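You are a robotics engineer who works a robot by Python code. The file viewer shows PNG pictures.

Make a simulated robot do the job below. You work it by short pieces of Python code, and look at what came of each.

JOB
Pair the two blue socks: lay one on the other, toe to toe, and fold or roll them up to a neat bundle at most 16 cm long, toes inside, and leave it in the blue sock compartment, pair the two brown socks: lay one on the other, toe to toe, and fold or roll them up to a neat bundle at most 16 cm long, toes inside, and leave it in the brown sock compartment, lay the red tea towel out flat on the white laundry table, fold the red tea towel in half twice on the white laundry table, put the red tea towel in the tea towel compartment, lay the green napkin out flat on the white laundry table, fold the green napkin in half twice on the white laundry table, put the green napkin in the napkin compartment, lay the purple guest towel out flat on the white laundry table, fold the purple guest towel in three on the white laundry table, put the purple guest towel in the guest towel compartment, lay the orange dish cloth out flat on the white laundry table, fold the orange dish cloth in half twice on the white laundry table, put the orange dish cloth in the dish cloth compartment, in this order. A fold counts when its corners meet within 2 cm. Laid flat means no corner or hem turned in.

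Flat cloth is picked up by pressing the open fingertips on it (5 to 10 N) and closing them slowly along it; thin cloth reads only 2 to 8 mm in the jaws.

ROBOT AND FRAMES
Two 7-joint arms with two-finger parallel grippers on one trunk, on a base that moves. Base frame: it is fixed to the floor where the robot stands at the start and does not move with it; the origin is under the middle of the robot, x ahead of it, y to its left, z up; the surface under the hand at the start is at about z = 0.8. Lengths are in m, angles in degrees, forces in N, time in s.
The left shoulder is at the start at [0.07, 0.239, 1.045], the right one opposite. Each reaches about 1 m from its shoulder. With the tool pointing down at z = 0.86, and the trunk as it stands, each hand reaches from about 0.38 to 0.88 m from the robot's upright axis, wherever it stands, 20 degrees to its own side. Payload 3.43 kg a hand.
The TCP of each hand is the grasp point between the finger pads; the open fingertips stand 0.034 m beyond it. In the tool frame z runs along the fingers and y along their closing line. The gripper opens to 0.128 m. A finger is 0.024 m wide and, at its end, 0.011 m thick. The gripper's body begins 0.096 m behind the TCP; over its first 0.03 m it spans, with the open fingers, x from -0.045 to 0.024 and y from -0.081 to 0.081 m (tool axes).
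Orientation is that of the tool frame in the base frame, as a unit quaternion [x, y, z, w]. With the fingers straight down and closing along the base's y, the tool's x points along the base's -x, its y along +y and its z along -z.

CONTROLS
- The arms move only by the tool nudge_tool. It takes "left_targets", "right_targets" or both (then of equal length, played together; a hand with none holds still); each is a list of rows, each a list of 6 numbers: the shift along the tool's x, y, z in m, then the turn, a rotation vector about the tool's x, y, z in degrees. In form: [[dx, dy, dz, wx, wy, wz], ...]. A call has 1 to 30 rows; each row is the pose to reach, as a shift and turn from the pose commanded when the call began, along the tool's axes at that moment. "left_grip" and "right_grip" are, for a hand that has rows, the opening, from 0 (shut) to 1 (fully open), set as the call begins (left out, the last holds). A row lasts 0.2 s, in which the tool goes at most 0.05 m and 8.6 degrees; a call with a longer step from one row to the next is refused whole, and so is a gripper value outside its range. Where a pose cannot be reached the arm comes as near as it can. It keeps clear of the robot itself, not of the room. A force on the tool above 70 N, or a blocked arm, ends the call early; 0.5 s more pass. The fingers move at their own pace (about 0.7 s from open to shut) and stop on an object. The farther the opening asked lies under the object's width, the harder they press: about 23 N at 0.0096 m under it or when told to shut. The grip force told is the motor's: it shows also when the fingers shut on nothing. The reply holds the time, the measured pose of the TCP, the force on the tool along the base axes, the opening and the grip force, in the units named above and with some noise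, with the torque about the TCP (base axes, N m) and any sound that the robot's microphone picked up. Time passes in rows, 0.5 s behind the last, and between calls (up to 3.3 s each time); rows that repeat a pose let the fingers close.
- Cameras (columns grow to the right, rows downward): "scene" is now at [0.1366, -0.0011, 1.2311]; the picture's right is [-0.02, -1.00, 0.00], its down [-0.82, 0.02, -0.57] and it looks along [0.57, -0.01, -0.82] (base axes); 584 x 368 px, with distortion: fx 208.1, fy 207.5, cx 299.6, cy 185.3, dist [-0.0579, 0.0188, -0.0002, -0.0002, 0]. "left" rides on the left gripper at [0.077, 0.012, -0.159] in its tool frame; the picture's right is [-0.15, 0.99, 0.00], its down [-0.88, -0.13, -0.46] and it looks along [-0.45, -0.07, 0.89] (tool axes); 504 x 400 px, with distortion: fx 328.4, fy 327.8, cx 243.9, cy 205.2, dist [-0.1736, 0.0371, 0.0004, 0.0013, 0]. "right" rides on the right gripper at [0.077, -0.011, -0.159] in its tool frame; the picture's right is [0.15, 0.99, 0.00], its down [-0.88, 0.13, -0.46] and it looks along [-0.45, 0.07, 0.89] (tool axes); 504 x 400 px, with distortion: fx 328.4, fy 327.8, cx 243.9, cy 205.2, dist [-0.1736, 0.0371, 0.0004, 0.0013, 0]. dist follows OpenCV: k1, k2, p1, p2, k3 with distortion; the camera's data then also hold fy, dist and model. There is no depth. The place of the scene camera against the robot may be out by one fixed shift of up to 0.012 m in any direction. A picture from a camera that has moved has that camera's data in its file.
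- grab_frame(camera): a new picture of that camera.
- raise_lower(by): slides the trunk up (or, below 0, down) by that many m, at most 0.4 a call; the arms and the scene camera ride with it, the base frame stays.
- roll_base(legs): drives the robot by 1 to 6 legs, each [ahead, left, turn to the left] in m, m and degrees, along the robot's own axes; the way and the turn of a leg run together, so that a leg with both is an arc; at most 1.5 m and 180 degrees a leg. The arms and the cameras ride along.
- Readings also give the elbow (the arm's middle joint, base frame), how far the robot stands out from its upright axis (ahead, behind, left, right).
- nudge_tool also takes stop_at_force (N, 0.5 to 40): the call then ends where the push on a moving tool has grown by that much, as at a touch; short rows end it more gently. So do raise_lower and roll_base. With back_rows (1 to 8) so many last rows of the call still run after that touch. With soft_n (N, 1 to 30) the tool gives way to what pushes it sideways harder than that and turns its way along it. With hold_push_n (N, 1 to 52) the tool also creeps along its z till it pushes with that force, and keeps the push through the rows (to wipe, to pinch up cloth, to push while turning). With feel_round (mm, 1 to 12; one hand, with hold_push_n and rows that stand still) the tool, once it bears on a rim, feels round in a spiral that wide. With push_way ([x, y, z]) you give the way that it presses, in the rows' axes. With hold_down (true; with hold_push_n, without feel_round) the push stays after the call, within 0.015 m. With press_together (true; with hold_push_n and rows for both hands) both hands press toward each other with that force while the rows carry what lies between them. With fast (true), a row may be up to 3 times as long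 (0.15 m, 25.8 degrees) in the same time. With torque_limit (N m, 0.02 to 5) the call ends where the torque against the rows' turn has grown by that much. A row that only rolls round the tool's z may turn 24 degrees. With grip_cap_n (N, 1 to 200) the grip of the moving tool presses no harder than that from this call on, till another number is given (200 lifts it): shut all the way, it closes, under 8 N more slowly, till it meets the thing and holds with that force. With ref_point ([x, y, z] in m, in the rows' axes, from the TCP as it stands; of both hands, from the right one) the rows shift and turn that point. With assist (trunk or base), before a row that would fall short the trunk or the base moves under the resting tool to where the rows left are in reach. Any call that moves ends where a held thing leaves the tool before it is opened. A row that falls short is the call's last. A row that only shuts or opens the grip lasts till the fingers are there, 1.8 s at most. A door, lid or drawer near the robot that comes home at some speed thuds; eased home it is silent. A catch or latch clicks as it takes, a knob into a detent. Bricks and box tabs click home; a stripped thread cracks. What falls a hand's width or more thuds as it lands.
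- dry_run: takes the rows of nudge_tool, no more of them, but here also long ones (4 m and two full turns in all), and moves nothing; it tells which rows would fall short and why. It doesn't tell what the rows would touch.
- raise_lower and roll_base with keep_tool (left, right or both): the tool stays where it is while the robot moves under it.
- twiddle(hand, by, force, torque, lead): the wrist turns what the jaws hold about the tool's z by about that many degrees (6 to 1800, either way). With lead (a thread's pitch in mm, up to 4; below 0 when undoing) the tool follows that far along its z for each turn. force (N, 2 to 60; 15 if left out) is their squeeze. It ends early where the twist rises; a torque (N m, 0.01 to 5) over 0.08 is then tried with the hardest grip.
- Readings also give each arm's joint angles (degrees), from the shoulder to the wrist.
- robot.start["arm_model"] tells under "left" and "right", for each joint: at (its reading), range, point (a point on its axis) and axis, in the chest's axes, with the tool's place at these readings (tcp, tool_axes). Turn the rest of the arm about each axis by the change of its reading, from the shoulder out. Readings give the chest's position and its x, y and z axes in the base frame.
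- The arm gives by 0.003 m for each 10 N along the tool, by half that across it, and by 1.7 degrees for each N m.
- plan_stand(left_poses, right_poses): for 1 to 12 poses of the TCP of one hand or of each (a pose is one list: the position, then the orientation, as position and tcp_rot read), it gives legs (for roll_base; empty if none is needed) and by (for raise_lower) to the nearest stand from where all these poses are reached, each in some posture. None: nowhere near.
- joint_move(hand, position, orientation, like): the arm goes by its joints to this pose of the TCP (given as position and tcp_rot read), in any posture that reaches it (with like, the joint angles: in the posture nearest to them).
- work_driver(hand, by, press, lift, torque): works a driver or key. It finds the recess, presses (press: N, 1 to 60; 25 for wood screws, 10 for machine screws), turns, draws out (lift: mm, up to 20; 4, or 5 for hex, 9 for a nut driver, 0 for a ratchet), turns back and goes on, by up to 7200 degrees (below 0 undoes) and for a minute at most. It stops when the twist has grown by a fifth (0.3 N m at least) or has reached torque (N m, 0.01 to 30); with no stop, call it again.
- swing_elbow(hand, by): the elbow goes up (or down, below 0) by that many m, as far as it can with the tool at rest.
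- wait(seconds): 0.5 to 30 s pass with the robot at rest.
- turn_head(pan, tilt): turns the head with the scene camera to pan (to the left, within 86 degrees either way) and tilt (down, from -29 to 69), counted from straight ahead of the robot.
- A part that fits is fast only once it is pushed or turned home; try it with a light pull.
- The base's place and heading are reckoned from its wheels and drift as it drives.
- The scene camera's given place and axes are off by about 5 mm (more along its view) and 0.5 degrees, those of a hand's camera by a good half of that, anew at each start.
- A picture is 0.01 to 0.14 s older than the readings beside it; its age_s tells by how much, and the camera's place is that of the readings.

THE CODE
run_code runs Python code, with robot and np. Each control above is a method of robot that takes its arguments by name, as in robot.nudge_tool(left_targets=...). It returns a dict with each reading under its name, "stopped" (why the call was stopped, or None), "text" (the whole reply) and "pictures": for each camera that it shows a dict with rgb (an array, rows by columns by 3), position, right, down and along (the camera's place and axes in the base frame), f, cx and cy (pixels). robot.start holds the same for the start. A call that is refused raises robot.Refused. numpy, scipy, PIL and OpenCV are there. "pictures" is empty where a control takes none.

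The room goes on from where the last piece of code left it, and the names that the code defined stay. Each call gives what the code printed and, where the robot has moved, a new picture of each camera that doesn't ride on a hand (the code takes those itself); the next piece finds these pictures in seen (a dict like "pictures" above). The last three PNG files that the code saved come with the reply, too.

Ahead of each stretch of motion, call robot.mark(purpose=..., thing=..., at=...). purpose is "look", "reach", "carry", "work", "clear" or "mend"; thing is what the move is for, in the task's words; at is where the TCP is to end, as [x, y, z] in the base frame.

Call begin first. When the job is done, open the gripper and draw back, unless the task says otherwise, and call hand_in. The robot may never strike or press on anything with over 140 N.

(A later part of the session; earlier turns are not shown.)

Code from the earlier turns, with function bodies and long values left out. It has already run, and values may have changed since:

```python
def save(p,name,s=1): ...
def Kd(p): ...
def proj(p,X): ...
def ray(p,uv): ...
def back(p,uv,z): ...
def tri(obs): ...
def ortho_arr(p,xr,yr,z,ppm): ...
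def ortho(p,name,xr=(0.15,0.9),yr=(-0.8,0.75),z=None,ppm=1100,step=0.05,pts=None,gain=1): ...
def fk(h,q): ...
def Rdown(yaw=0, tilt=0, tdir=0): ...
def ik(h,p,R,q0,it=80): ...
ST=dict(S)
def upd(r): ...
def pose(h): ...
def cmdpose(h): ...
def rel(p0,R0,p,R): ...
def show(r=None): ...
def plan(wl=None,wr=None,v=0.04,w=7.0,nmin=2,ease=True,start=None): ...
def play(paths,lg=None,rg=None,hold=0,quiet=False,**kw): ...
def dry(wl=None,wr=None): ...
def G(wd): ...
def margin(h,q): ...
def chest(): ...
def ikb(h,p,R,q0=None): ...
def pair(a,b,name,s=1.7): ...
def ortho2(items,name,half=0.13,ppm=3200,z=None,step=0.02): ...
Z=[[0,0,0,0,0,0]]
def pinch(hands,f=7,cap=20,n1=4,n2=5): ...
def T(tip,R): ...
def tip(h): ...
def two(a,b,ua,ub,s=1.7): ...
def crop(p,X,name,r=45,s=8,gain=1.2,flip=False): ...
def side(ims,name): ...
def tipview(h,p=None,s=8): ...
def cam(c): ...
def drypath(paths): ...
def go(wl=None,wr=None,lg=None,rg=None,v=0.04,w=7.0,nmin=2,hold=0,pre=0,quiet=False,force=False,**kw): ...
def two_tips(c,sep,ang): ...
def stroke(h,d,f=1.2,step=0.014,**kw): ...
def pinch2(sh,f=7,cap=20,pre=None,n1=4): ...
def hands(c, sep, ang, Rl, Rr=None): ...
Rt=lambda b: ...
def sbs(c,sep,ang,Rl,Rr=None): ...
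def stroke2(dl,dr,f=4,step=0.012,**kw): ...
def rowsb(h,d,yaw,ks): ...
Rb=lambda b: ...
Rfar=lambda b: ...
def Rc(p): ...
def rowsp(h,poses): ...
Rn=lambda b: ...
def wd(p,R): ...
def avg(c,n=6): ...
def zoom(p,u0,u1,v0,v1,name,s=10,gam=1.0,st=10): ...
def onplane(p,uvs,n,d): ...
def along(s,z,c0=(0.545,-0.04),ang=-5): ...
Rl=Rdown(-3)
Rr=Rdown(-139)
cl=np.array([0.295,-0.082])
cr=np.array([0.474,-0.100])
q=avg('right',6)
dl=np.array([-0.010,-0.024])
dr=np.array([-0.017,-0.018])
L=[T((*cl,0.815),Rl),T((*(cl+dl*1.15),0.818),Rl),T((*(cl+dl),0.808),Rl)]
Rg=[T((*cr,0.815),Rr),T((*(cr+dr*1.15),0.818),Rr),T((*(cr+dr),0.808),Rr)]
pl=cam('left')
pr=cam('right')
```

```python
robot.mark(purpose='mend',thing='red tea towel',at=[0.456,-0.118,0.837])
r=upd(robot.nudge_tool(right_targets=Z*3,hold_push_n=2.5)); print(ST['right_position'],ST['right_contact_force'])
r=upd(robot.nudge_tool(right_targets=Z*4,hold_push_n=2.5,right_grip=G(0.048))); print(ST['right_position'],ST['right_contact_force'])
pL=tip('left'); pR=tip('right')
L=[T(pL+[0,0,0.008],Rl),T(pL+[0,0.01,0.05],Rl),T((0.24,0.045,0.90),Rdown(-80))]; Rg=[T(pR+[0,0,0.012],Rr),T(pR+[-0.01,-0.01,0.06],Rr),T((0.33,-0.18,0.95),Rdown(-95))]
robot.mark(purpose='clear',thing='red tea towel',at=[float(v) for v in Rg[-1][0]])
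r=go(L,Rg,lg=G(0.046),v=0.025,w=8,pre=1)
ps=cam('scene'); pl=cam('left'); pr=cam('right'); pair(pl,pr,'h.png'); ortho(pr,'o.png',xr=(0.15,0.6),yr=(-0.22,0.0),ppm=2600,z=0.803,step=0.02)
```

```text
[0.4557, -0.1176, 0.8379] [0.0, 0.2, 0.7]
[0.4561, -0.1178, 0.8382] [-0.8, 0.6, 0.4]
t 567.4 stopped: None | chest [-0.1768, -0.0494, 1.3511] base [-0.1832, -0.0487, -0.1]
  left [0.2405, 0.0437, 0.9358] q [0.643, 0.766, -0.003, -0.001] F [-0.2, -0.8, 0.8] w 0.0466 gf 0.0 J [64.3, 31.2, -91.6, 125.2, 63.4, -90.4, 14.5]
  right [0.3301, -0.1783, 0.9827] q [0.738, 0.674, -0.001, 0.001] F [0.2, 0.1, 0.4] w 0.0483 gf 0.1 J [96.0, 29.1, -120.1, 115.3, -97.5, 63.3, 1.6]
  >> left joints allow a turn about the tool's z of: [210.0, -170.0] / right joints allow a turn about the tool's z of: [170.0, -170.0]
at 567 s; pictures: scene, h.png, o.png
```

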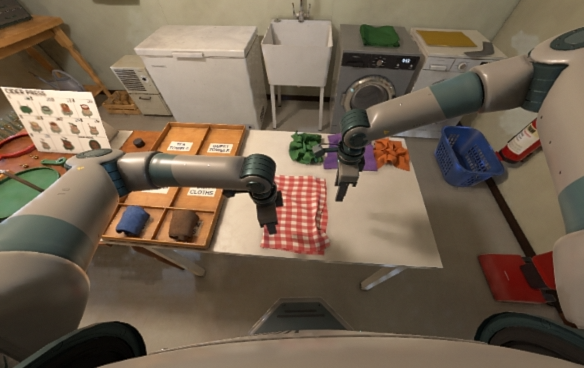

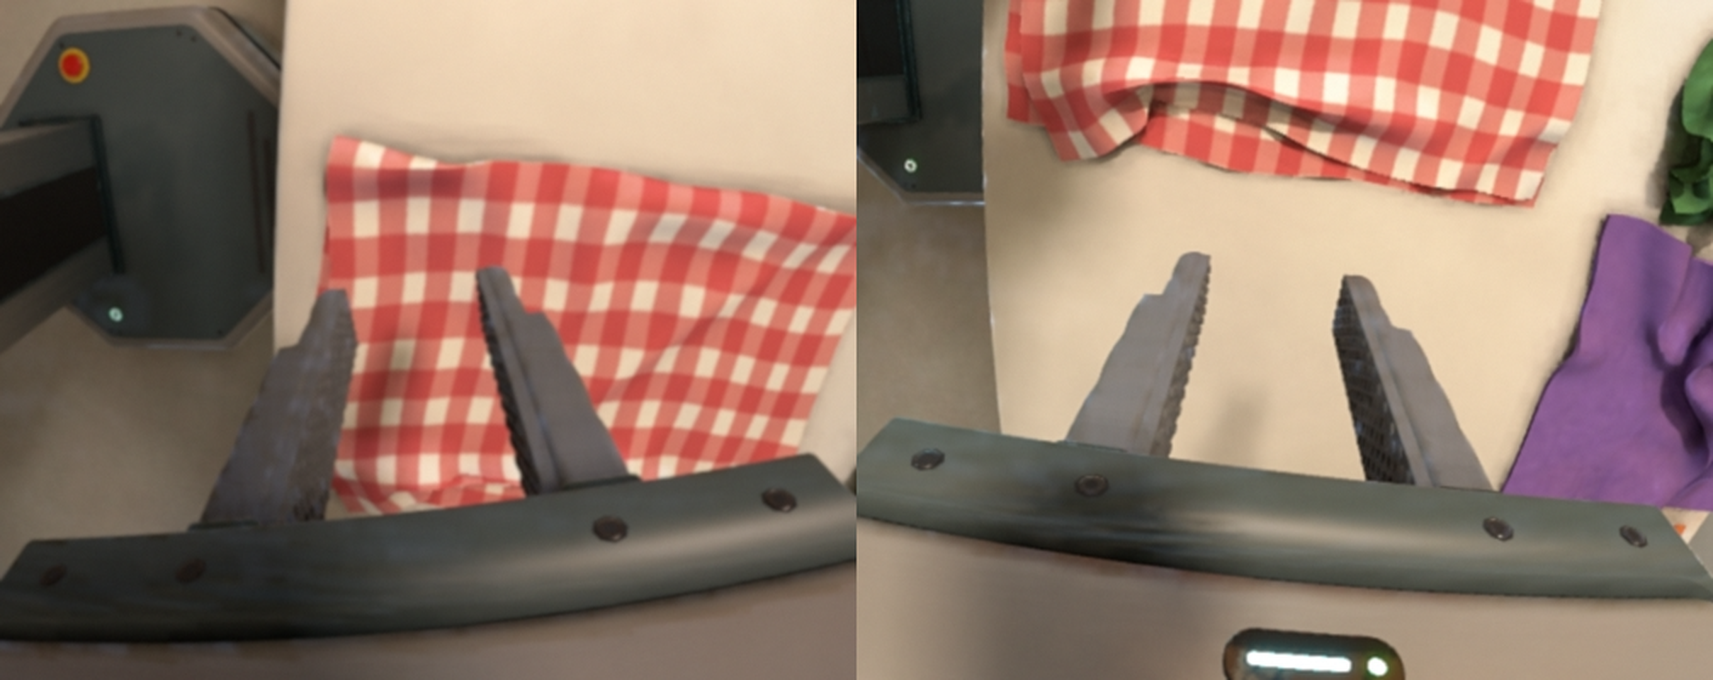

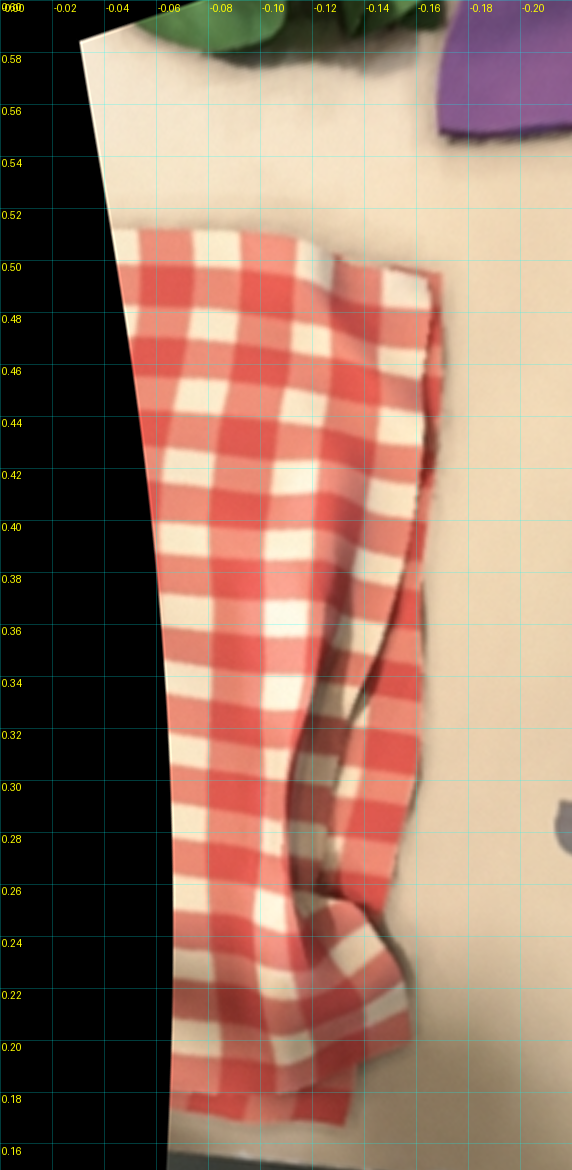

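```python
Rl=Rdown(-95); Rr=Rdown(-95)
L=[T((0.38,-0.09,0.88),Rl),T((0.44,-0.146,0.83),Rl),T((0.44,-0.146,0.806),Rl)]
Rg=[T((0.23,-0.17,0.89),Rr),T((0.216,-0.143,0.835),Rr),T((0.216,-0.143,0.808),Rr)]
robot.mark(purpose='mend',thing='red tea towel',at=[float(v) for v in Rg[-1][0]])
r=go(L,Rg,lg=G(0.05),rg=0,v=0.035,w=8,quiet=True,grip_cap_n=10)
r=upd(robot.nudge_tool(left_targets=Z*4,hold_push_n=10,hold_down=True))
r=upd(robot.nudge_tool(right_targets=Z*4,hold_push_n=3)); show(r)
pr=cam('right'); save(pr,'h0.png',1.6)
r=stroke('right',(-0.028,0.016),f=3,step=0.008)
pl=cam('left'); pr=cam('right'); pair(pl,pr,'h.png')
```

```text
t 573.3 stopped: None | chest [-0.1791, -0.0497, 1.3517] base [-0.1832, -0.0487, -0.1]
  left [0.4431, -0.1456, 0.8363] q [0.737, 0.676, 0.002, 0.0] F [-1.1, 1.8, 9.7] w 0.0504 gf 0.1 J [64.1, -2.7, -91.7, 58.8, 67.2, -76.7, -30.0]
  right [0.216, -0.142, 0.8387] q [0.738, 0.674, 0.004, 0.001] F [0.3, -0.2, -0.4] w 0.0 gf 18.0 J [78.1, 21.7, -126.4, 119.2, -123.6, 62.2, 24.8]
  >> right joints allow a turn about the tool's z of: [200.0, -210.0]
t 574.8 stopped: None | chest [-0.1791, -0.0497, 1.3518] base [-0.1832, -0.0487, -0.1]
  left [0.443, -0.1456, 0.8363] q [0.737, 0.676, 0.002, 0.0] F [-1.4, 1.3, 8.8] w 0.0504 gf 0.1 J [64.1, -2.7, -91.7, 58.8, 67.3, -76.7, -30.0]
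  right [0.1889, -0.1263, 0.8371] q [0.738, 0.674, 0.004, 0.003] F [1.9, -1.1, 3.8] w 0.0 gf 18.1 J [75.8, 19.6, -125.7, 121.6, -126.5, 65.6, 29.8]
  >> right joints allow a turn about the tool's z of: [190.0, -220.0]
at 575 s; pictures: scene, h0.png, h.png
```

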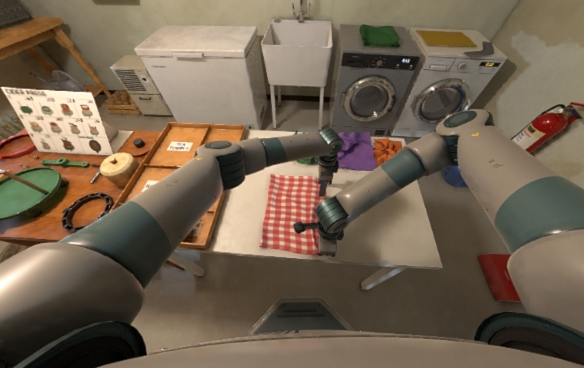

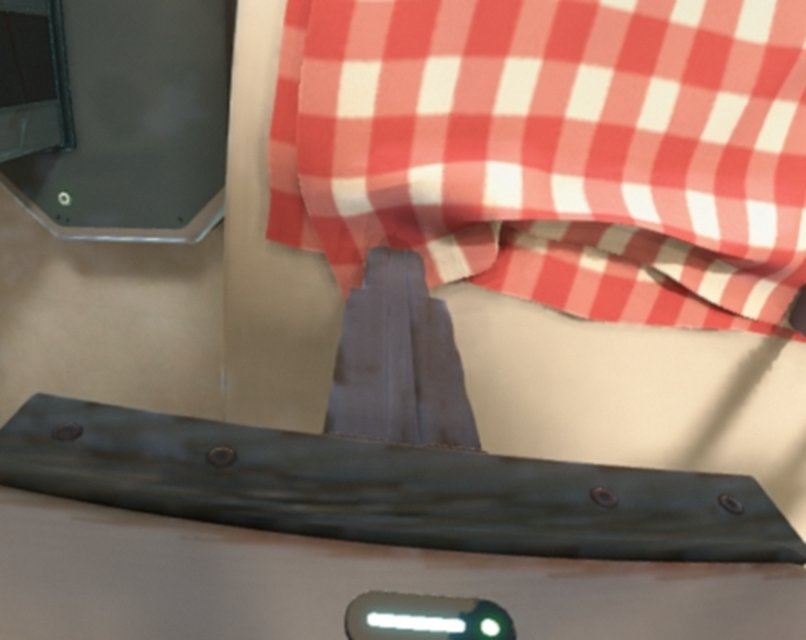

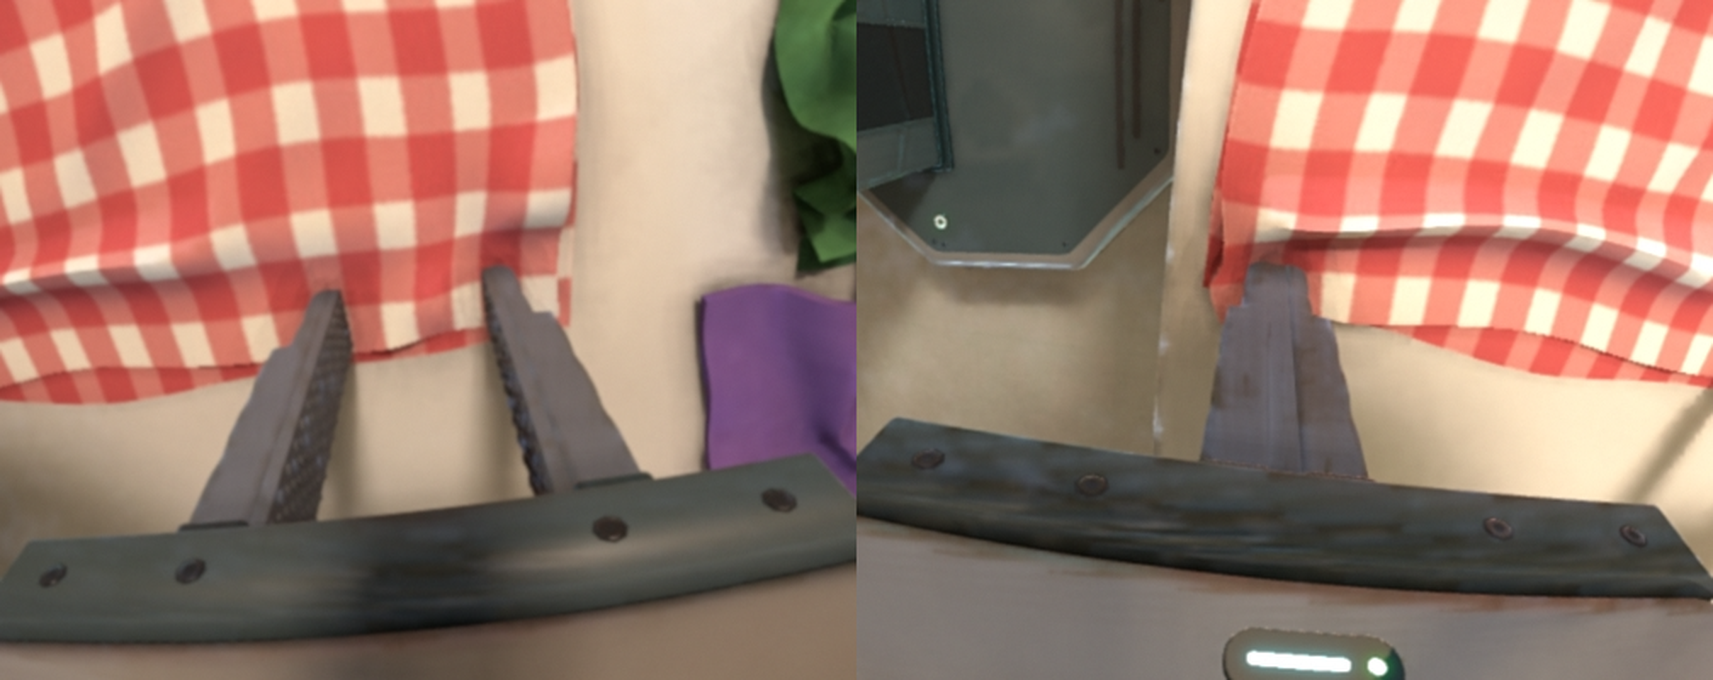

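```python
pL=tip('left'); pR=tip('right')
L=[T(pL+[0,0,0.03],Rl),T((0.38,-0.02,0.90),Rl),T((0.21,0.075,0.88),Rdown(-92))]
Rg=[T(pR+[0,0,0.03],Rr),T((0.22,-0.14,0.88),Rdown(-70)),T((0.29,-0.113,0.87),Rdown(-5))]
robot.mark(purpose='mend',thing='red tea towel',at=[float(v) for v in Rg[-1][0]])
r=go(L,Rg,rg=G(0.03),v=0.035,w=8)
ps=cam('scene'); pl=cam('left'); pr=cam('right'); pair(pl,pr,'h.png'); ortho(pr,'o.png',xr=(0.13,0.45),yr=(-0.22,0.05),ppm=3200,z=0.803,step=0.02)
```

```text
t 579.0 stopped: None | chest [-0.177, -0.0498, 1.357] base [-0.1832, -0.0487, -0.1]
  left [0.2075, 0.0764, 0.9119] q [0.721, 0.693, 0.001, 0.0] F [0.0, 0.0, -0.1] w 0.0507 gf 0.0 J [60.1, 35.8, -94.3, 129.6, 57.1, -89.2, 3.1]
  right [0.2901, -0.114, 0.9043] q [0.043, 0.999, -0.002, -0.005] F [-0.7, 0.0, 0.3] w 0.0298 gf 0.0 J [90.3, 16.3, -127.8, 111.9, -105.4, 55.4, -75.0]
  >> left joints allow a turn about the tool's z of: [200.0, -190.0] / right joints allow a turn about the tool's z of: [260.0, -100.0]
at 579 s; pictures: scene, h.png, o.png
```

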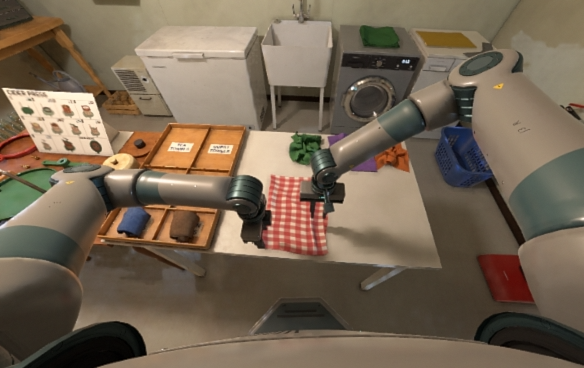

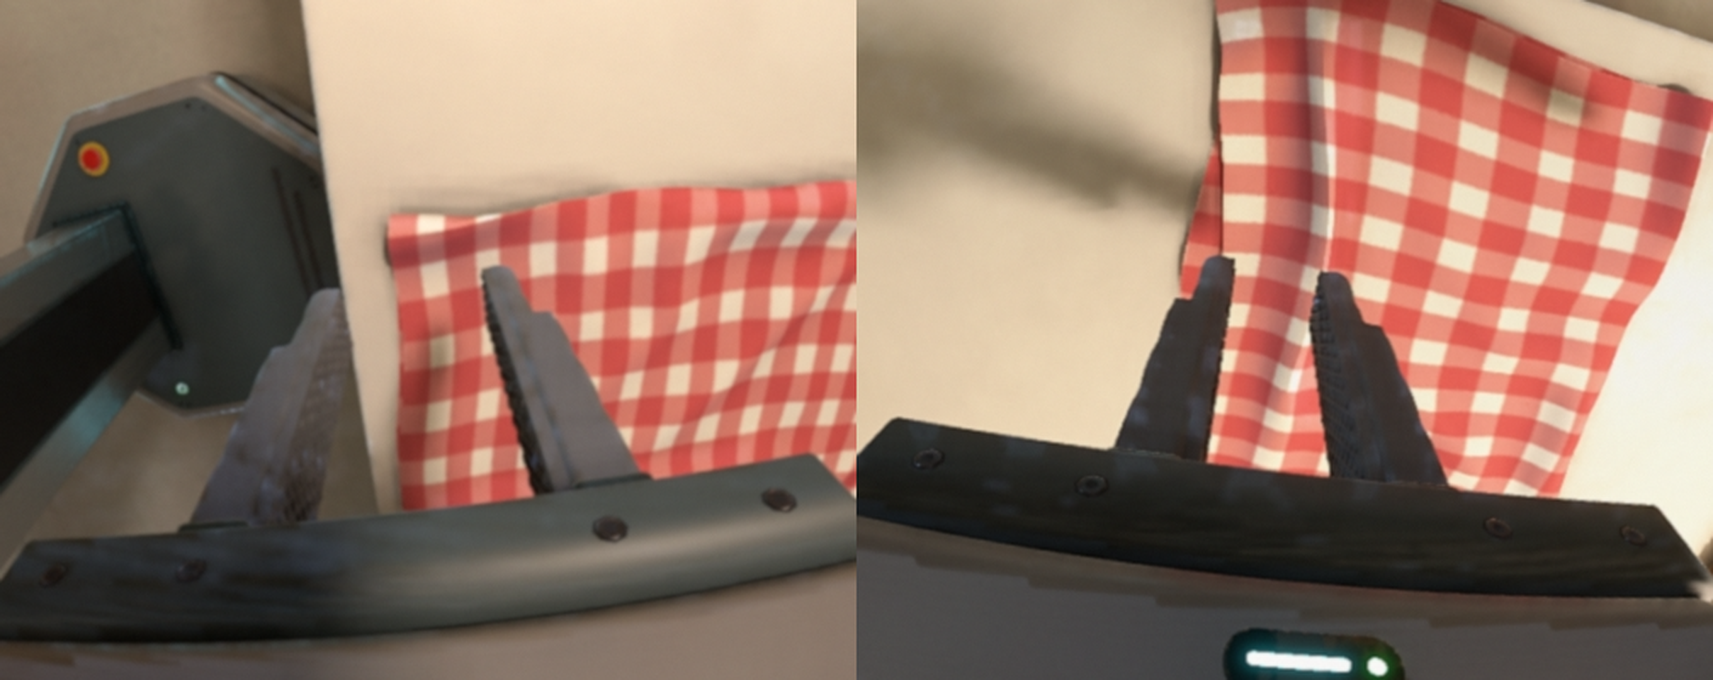

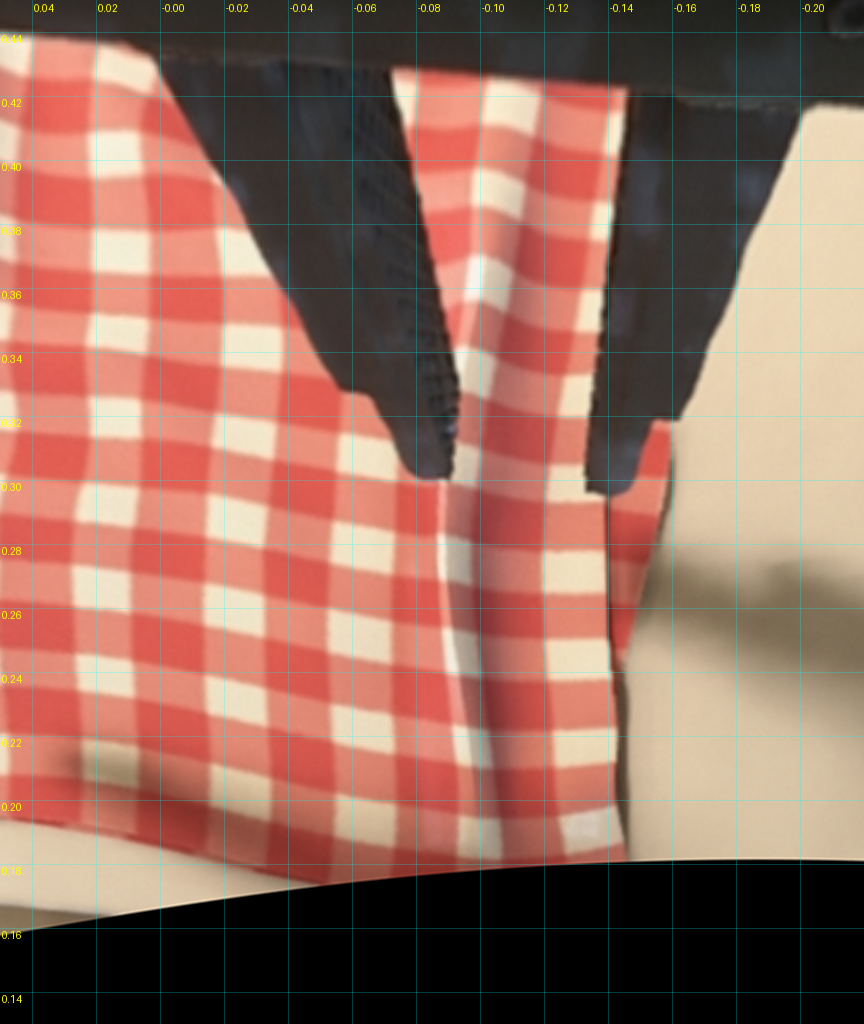

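```python
Rr=Rdown(-6)
robot.mark(purpose='mend',thing='red tea towel',at=[0.32,-0.112,0.837])
r=go(None,[T((0.32,-0.104,0.83),Rr),T((0.32,-0.104,0.805),Rr)],rg=G(0.04),v=0.025,quiet=True)
r=upd(robot.nudge_tool(right_targets=Z*3,hold_push_n=4)); print(ST['right_position'],ST['right_contact_force'])
r=upd(robot.nudge_tool(right_targets=rowsb('right',(-0.001,-0.009),0,(0.6,1,1)),hold_push_n=4,right_grip=G(0.06))); print(ST['right_position'],ST['right_contact_force'])
pR=tip('right')
Rg=[T(pR+[0,0,0.03],Rr),T((0.26,-0.115,0.88),Rdown(-50)),T((0.18,-0.112,0.86),Rdown(-98))]
robot.mark(purpose='reach',thing='red tea towel',at=[float(v) for v in Rg[-1][0]])
r=go(None,Rg,rg=None,v=0.035,w=8)
ps=cam('scene'); pl=cam('left'); pr=cam('right'); pair(pl,pr,'h.png'); ortho2([(pl,(0.21,0.05)),(pr,(0.19,-0.10))],'o.png',half=0.09,ppm=4500,z=0.803,step=0.01)
```

```text
[0.3198, -0.1032, 0.8366] [-1.2, -0.7, 4.9]
[0.3191, -0.1126, 0.8368] [0.4, 1.2, 4.7]
t 585.6 stopped: None | chest [-0.177, -0.0492, 1.3567] base [-0.1832, -0.0487, -0.1]
  left [0.2075, 0.0764, 0.9119] q [0.721, 0.693, 0.001, 0.0] F [-0.9, -0.2, 0.0] w 0.0507 gf 0.1 J [60.1, 35.8, -94.3, 129.5, 57.2, -89.2, 3.0]
  right [0.1813, -0.1107, 0.8947] q [0.754, 0.657, -0.003, 0.002] F [-0.9, -0.1, -0.1] w 0.06 gf 0.0 J [72.9, 21.6, -114.2, 126.9, -121.7, 77.2, 30.2]
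  >> right joints allow a turn about the tool's z of: [170.0, -220.0]
at 586 s; pictures: scene, h.png, o.png
```

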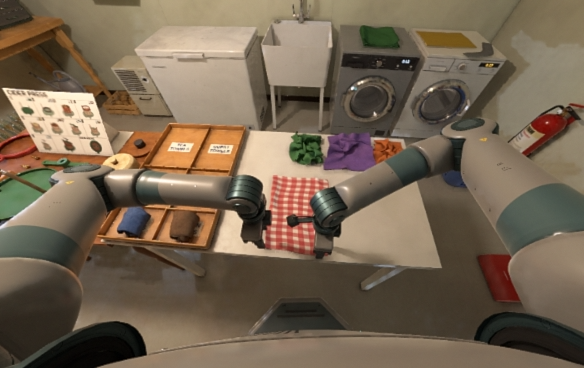

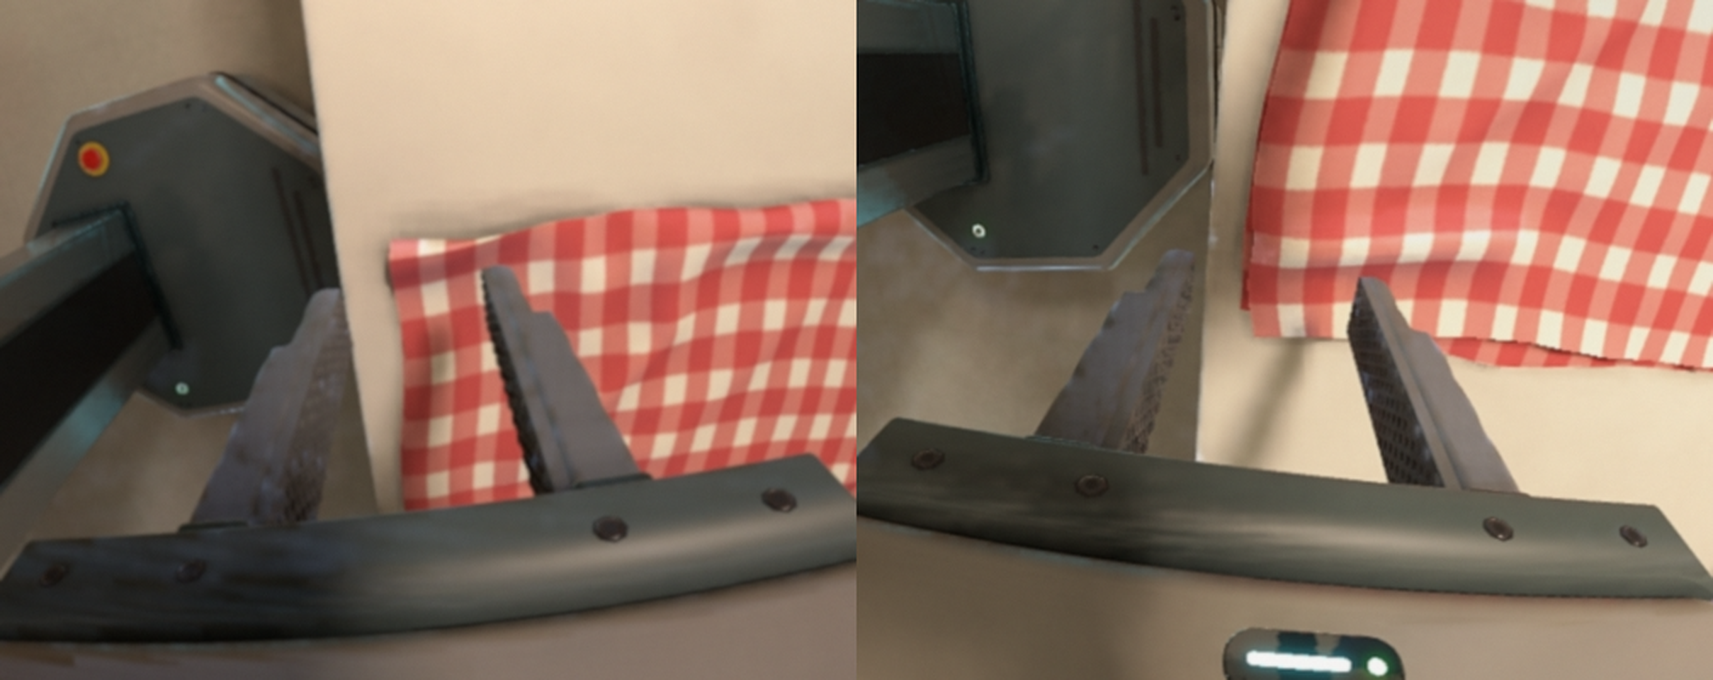

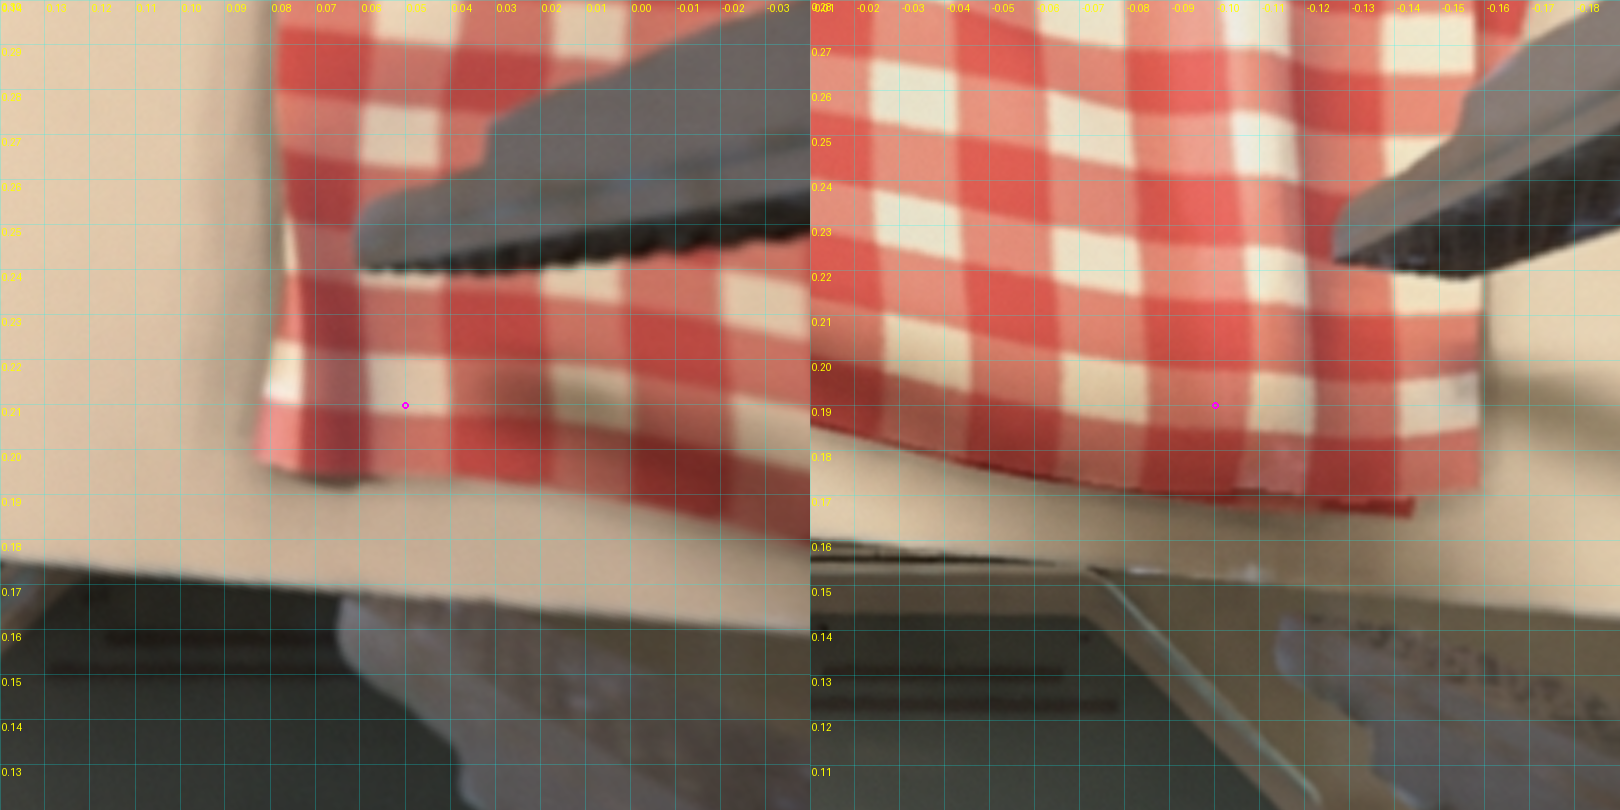

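```python
Rl=Rdown(-97,5,-7); Rr=Rdown(-93,5,-3)
cl=np.array([0.2055,0.043]); cr=np.array([0.180,-0.129])
L=[T((*cl,0.84),Rl),T((*cl,0.805),Rl)]; Rg=[T((*cr,0.835),Rr),T((*cr,0.805),Rr)]
robot.mark(purpose='reach',thing='red tea towel',at=[float(v) for v in Rg[-1][0]])
r=go(L,Rg,lg=G(0.036),rg=G(0.036),v=0.02,quiet=True)
r=upd(robot.nudge_tool(left_targets=Z*4,right_targets=Z*4,hold_push_n=5)); show(r); print(ST['left_torque'],ST['right_torque'])
pl=cam('left'); pr=cam('right'); side([tipview('left',pl),tipview('right',pr)],'c.png')
```

```text
t 589.1 stopped: None | chest [-0.1798, -0.05, 1.3568] base [-0.1832, -0.0487, -0.1]
  left [0.2034, 0.0416, 0.8356] q [0.747, 0.664, 0.028, 0.03] F [-0.3, 1.8, 7.4] w 0.0366 gf 0.2 J [53.7, 30.4, -99.7, 122.4, 43.4, -84.9, 0.8]
  right [0.1763, -0.1297, 0.8363] q [0.726, 0.686, 0.032, 0.031] F [1.2, -0.6, 7.1] w 0.036 gf 0.0 J [68.0, 22.5, -120.1, 124.6, -135.3, 75.5, 28.2]
  >> left joints allow a turn about the tool's z of: [210.0, -250.0] / right joints allow a turn about the tool's z of: [200.0, -220.0]
[0.03, 0.22, 0.0] [-0.04, 0.14, -0.01]
at 589 s; pictures: scene, c.png
```

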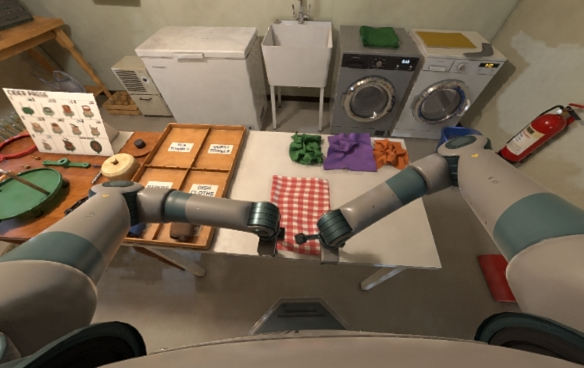

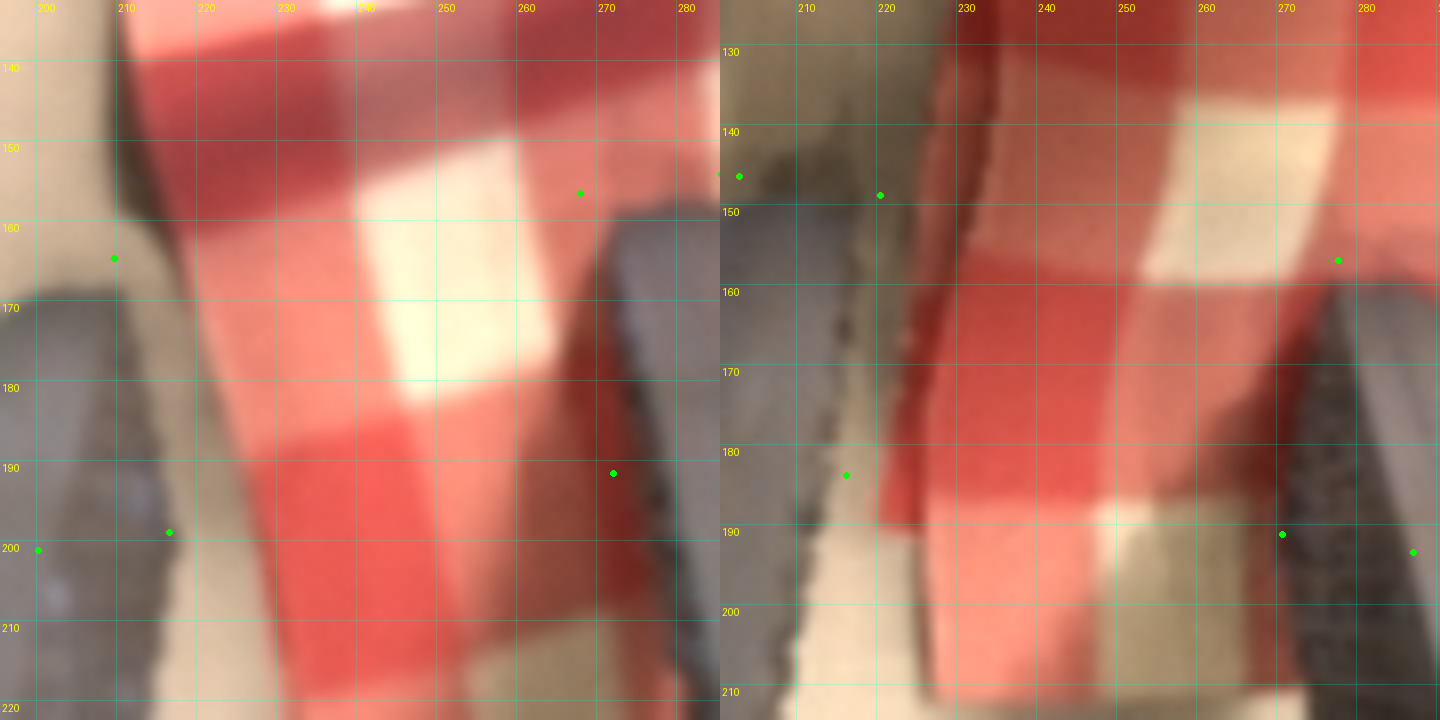

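```python
r=upd(robot.nudge_tool(left_targets=Z*5,right_targets=Z*5,hold_push_n=5,left_grip=0,right_grip=0,grip_cap_n=20)); show(r)
pl=cam('left'); pr=cam('right'); pair(pl,pr,'h.png'); side([tipview('left',pl),tipview('right',pr)],'c.png')
```

```text
t 591.4 stopped: None | chest [-0.1795, -0.0497, 1.3565] base [-0.1832, -0.0487, -0.1]
  left [0.2038, 0.0415, 0.8358] q [0.748, 0.662, 0.027, 0.035] F [0.6, -2.3, 3.8] w 0.0026 gf 22.7 J [53.7, 30.5, -99.8, 122.7, 43.0, -84.7, 0.7]
  right [0.1756, -0.1282, 0.8398] q [0.724, 0.688, 0.032, 0.031] F [-0.2, 2.9, 6.5] w 0.0062 gf 18.8 J [68.2, 22.5, -119.9, 125.2, -135.1, 75.9, 28.2]
  >> left joints allow a turn about the tool's z of: [210.0, -250.0] / right joints allow a turn about the tool's z of: [200.0, -220.0]
at 592 s; pictures: scene, h.png, c.png
```

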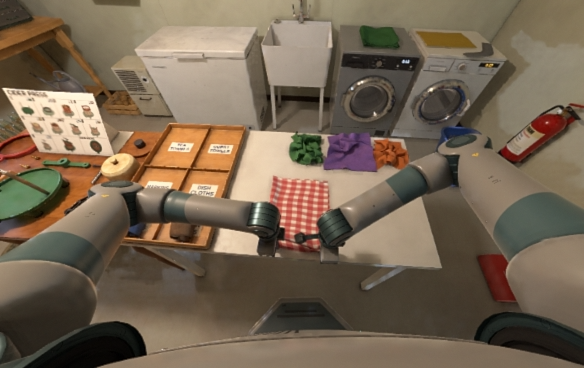

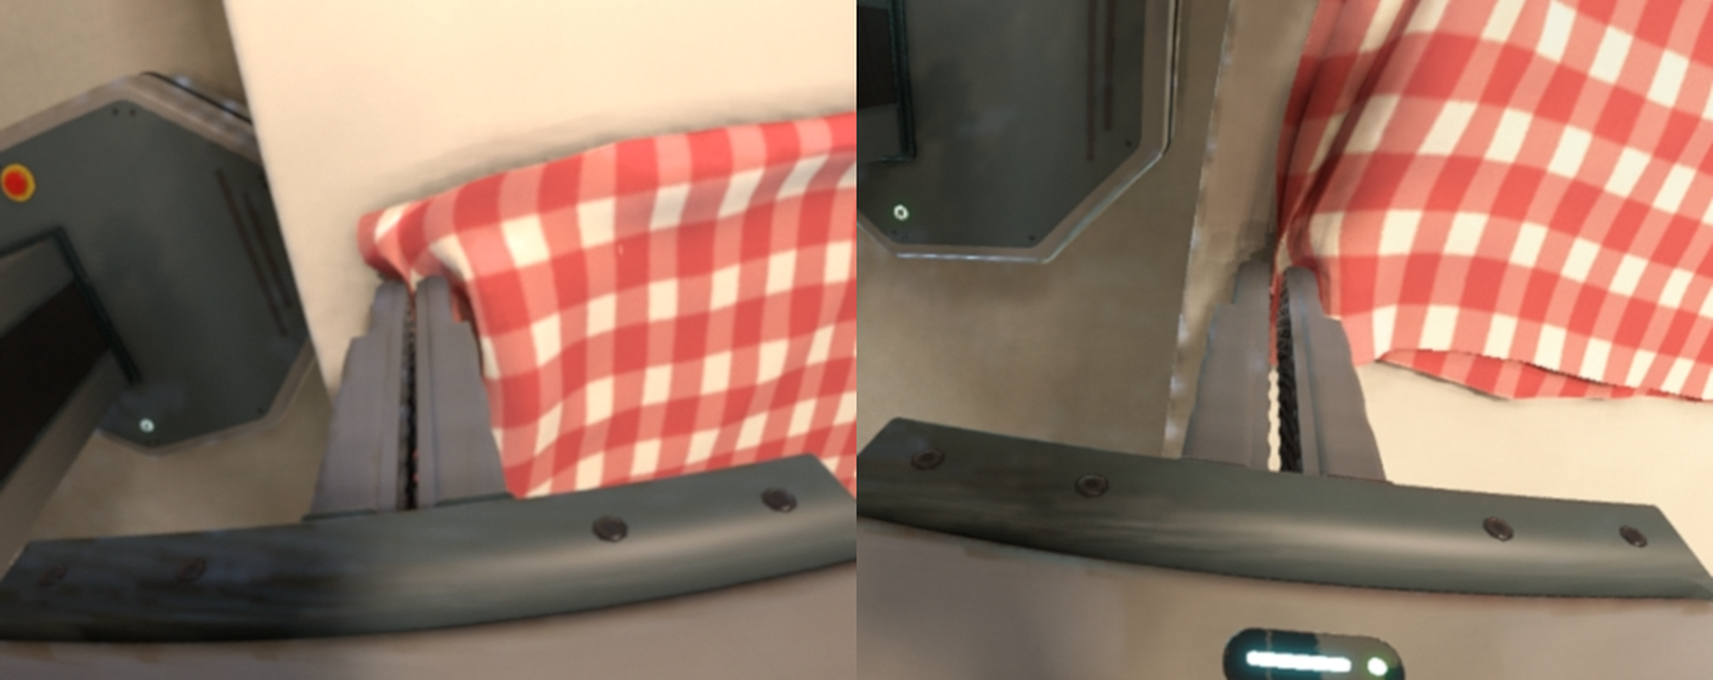

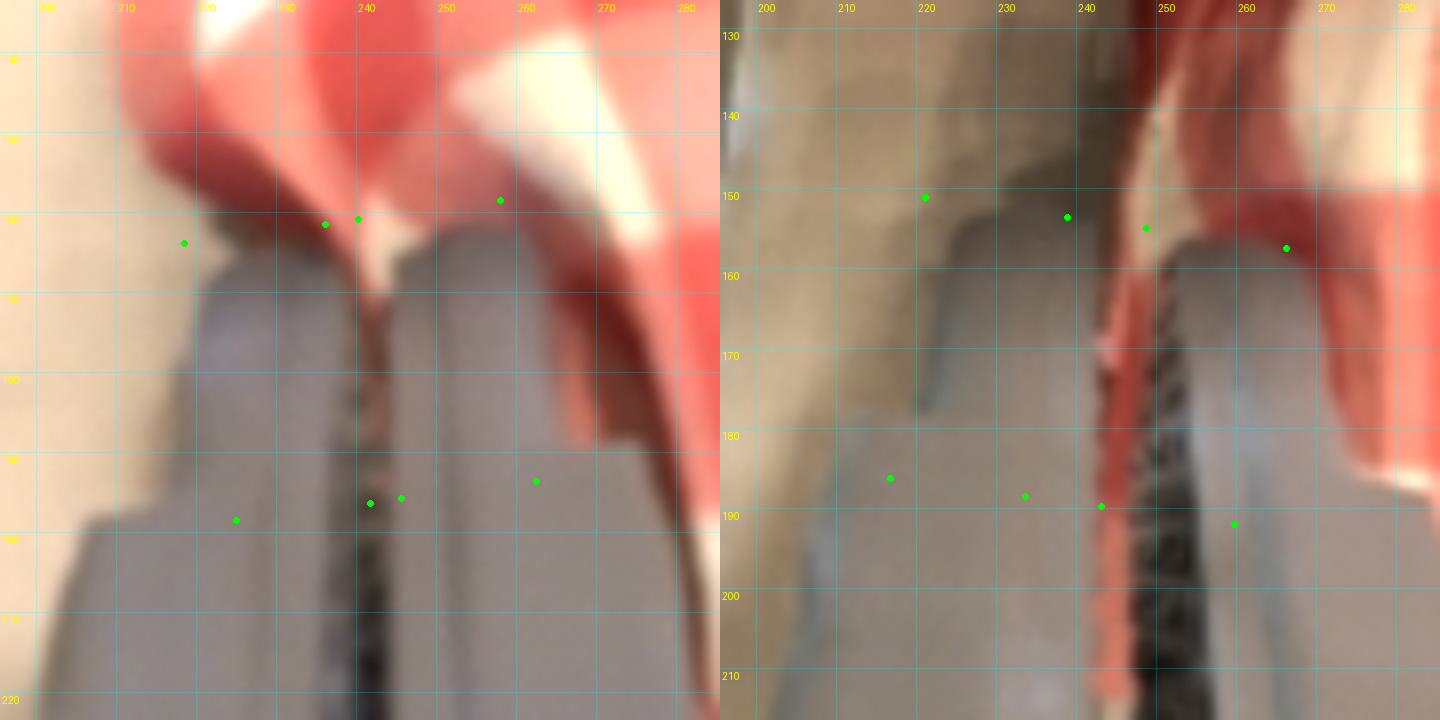

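```python
tl0=tip('left'); tr0=tip('right'); c0=(tl0+tr0)/2; sep=np.linalg.norm((tl0-tr0)[:2]); ang0=np.degrees(np.arctan2(-(tl0-tr0)[0],(tl0-tr0)[1])); print(c0,sep,ang0)
W=[sbs(c0+[0.004,0,0.025],sep,ang0,Rdown(-97,3,-7),Rdown(-94,3,-3)),sbs(c0+[0.035,-0.003,0.075],sep,-8,Rdown(-97,0),Rdown(-96,0))]
robot.mark(purpose='work',thing='red tea towel',at=[float(v) for v in W[-1][1][0]])
r=go([w[0] for w in W],[w[1] for w in W],v=0.018)
ps=cam('scene'); pl=cam('left'); pr=cam('right'); pair(pl,pr,'h.png'); zoom(ps,240,360,165,275,'e.png',s=9)
```

```text
[ 0.1926885  -0.04364705  0.80393398] 0.1714858135325395 -9.4387636695261
t 593.6 stopped: None | chest [-0.1771, -0.0483, 1.3572] base [-0.1832, -0.0487, -0.1]
  left [0.2391, 0.0381, 0.9134] q [0.748, 0.663, 0.002, -0.001] F [0.8, -0.9, -0.9] w 0.0022 gf 22.9 J [61.7, 30.0, -93.1, 122.8, 59.8, -89.3, -2.9]
  right [0.2156, -0.1329, 0.9126] q [0.745, 0.667, 0.002, -0.002] F [-0.5, 0.8, 0.2] w 0.0026 gf 23.4 J [77.1, 25.6, -113.6, 125.7, -117.9, 74.2, 22.7]
  >> left joints allow a turn about the tool's z of: [190.0, -190.0] / right joints allow a turn about the tool's z of: [180.0, -210.0]
at 594 s; pictures: scene, h.png, e.png
```

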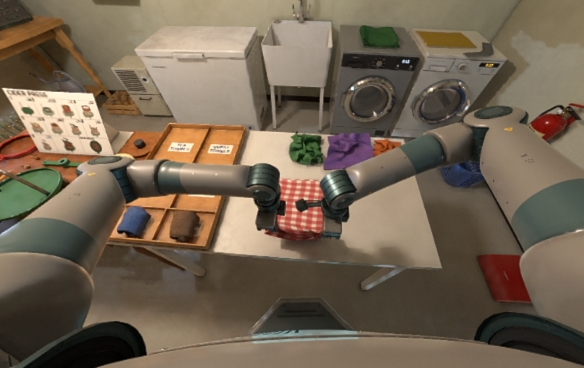

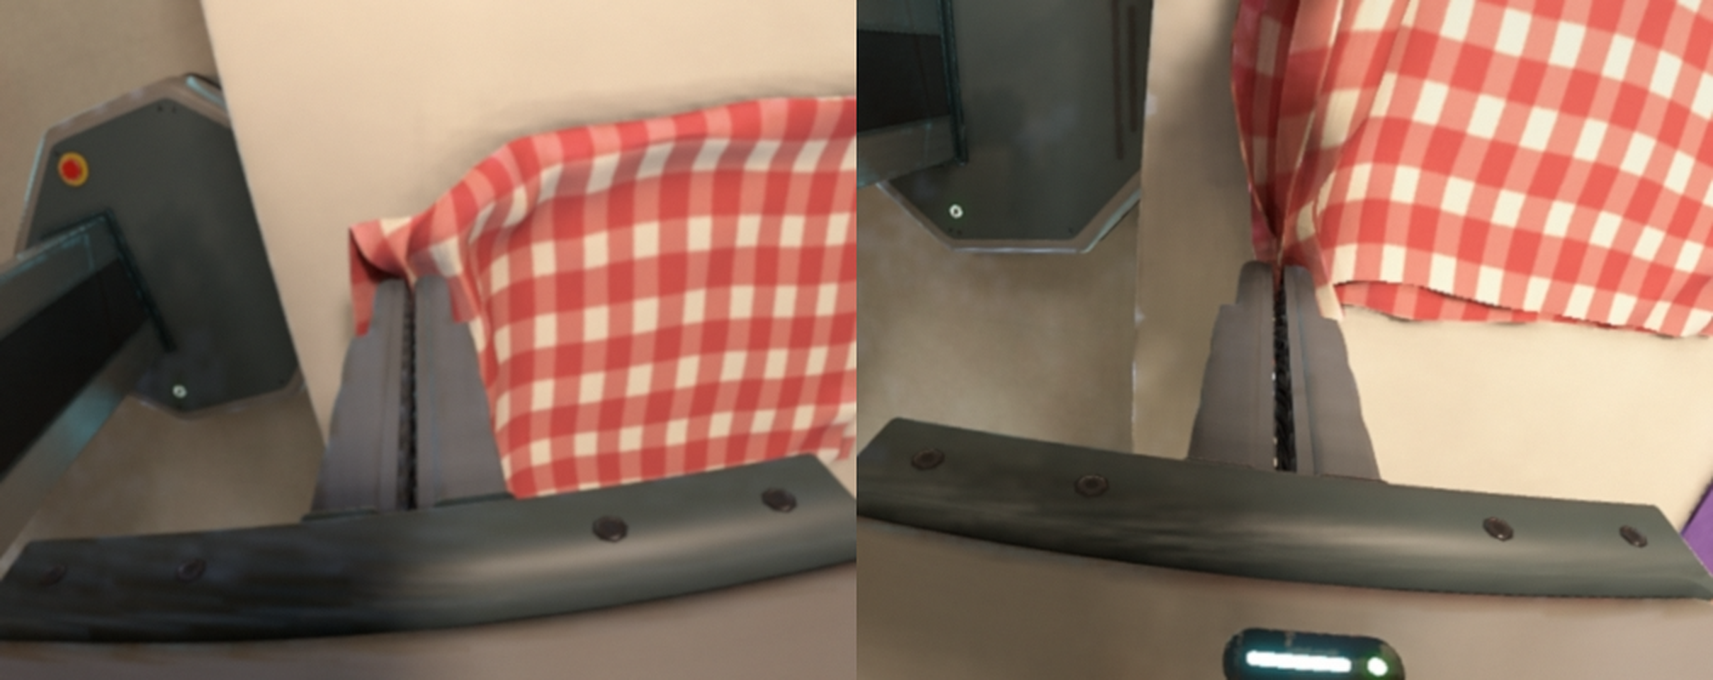

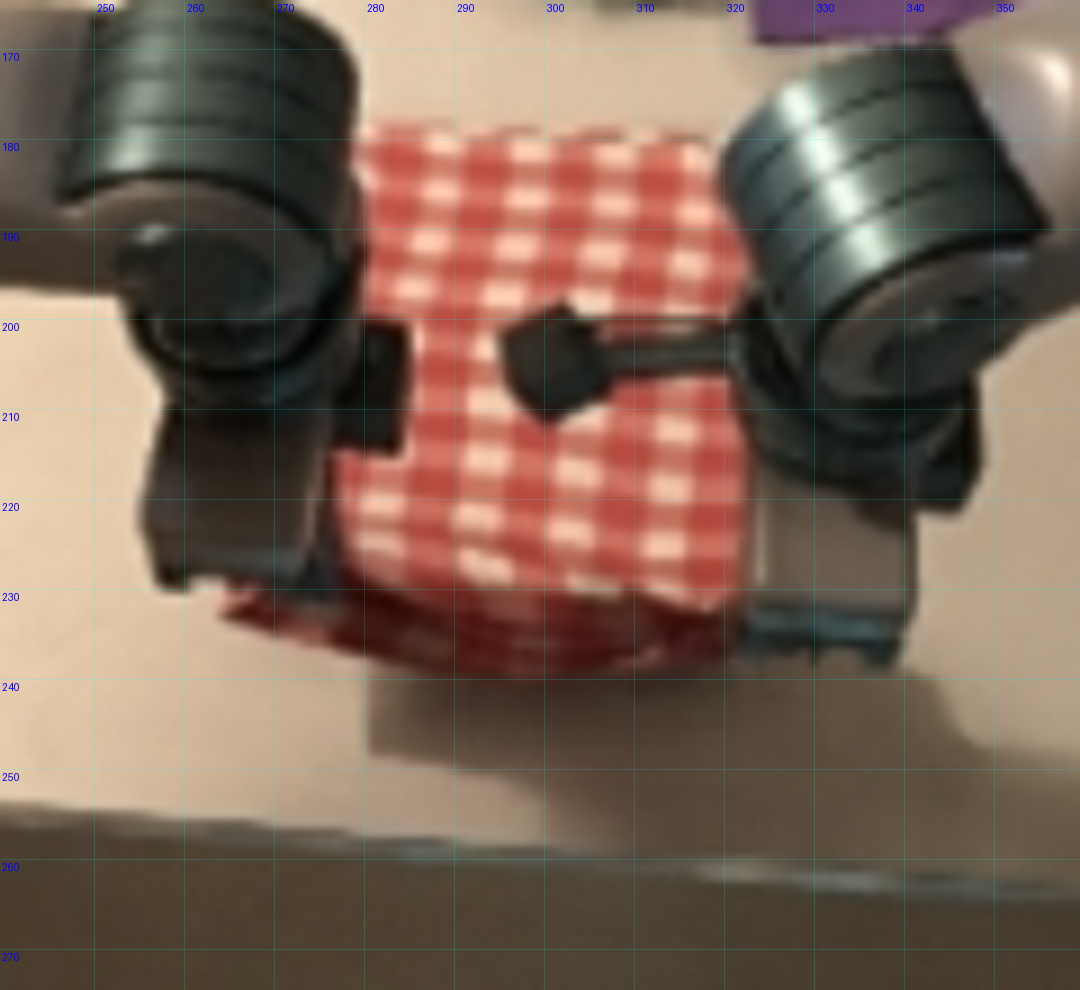

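```python
ql=avg('left',6); qr=avg('right',8)
side([zoom(ql,185,305,100,240,None,s=7,gam=0.7),zoom(qr,190,310,20,220,None,s=7,gam=0.6)],'c.png')
```

```text
at 594 s; pictures: c.png
```

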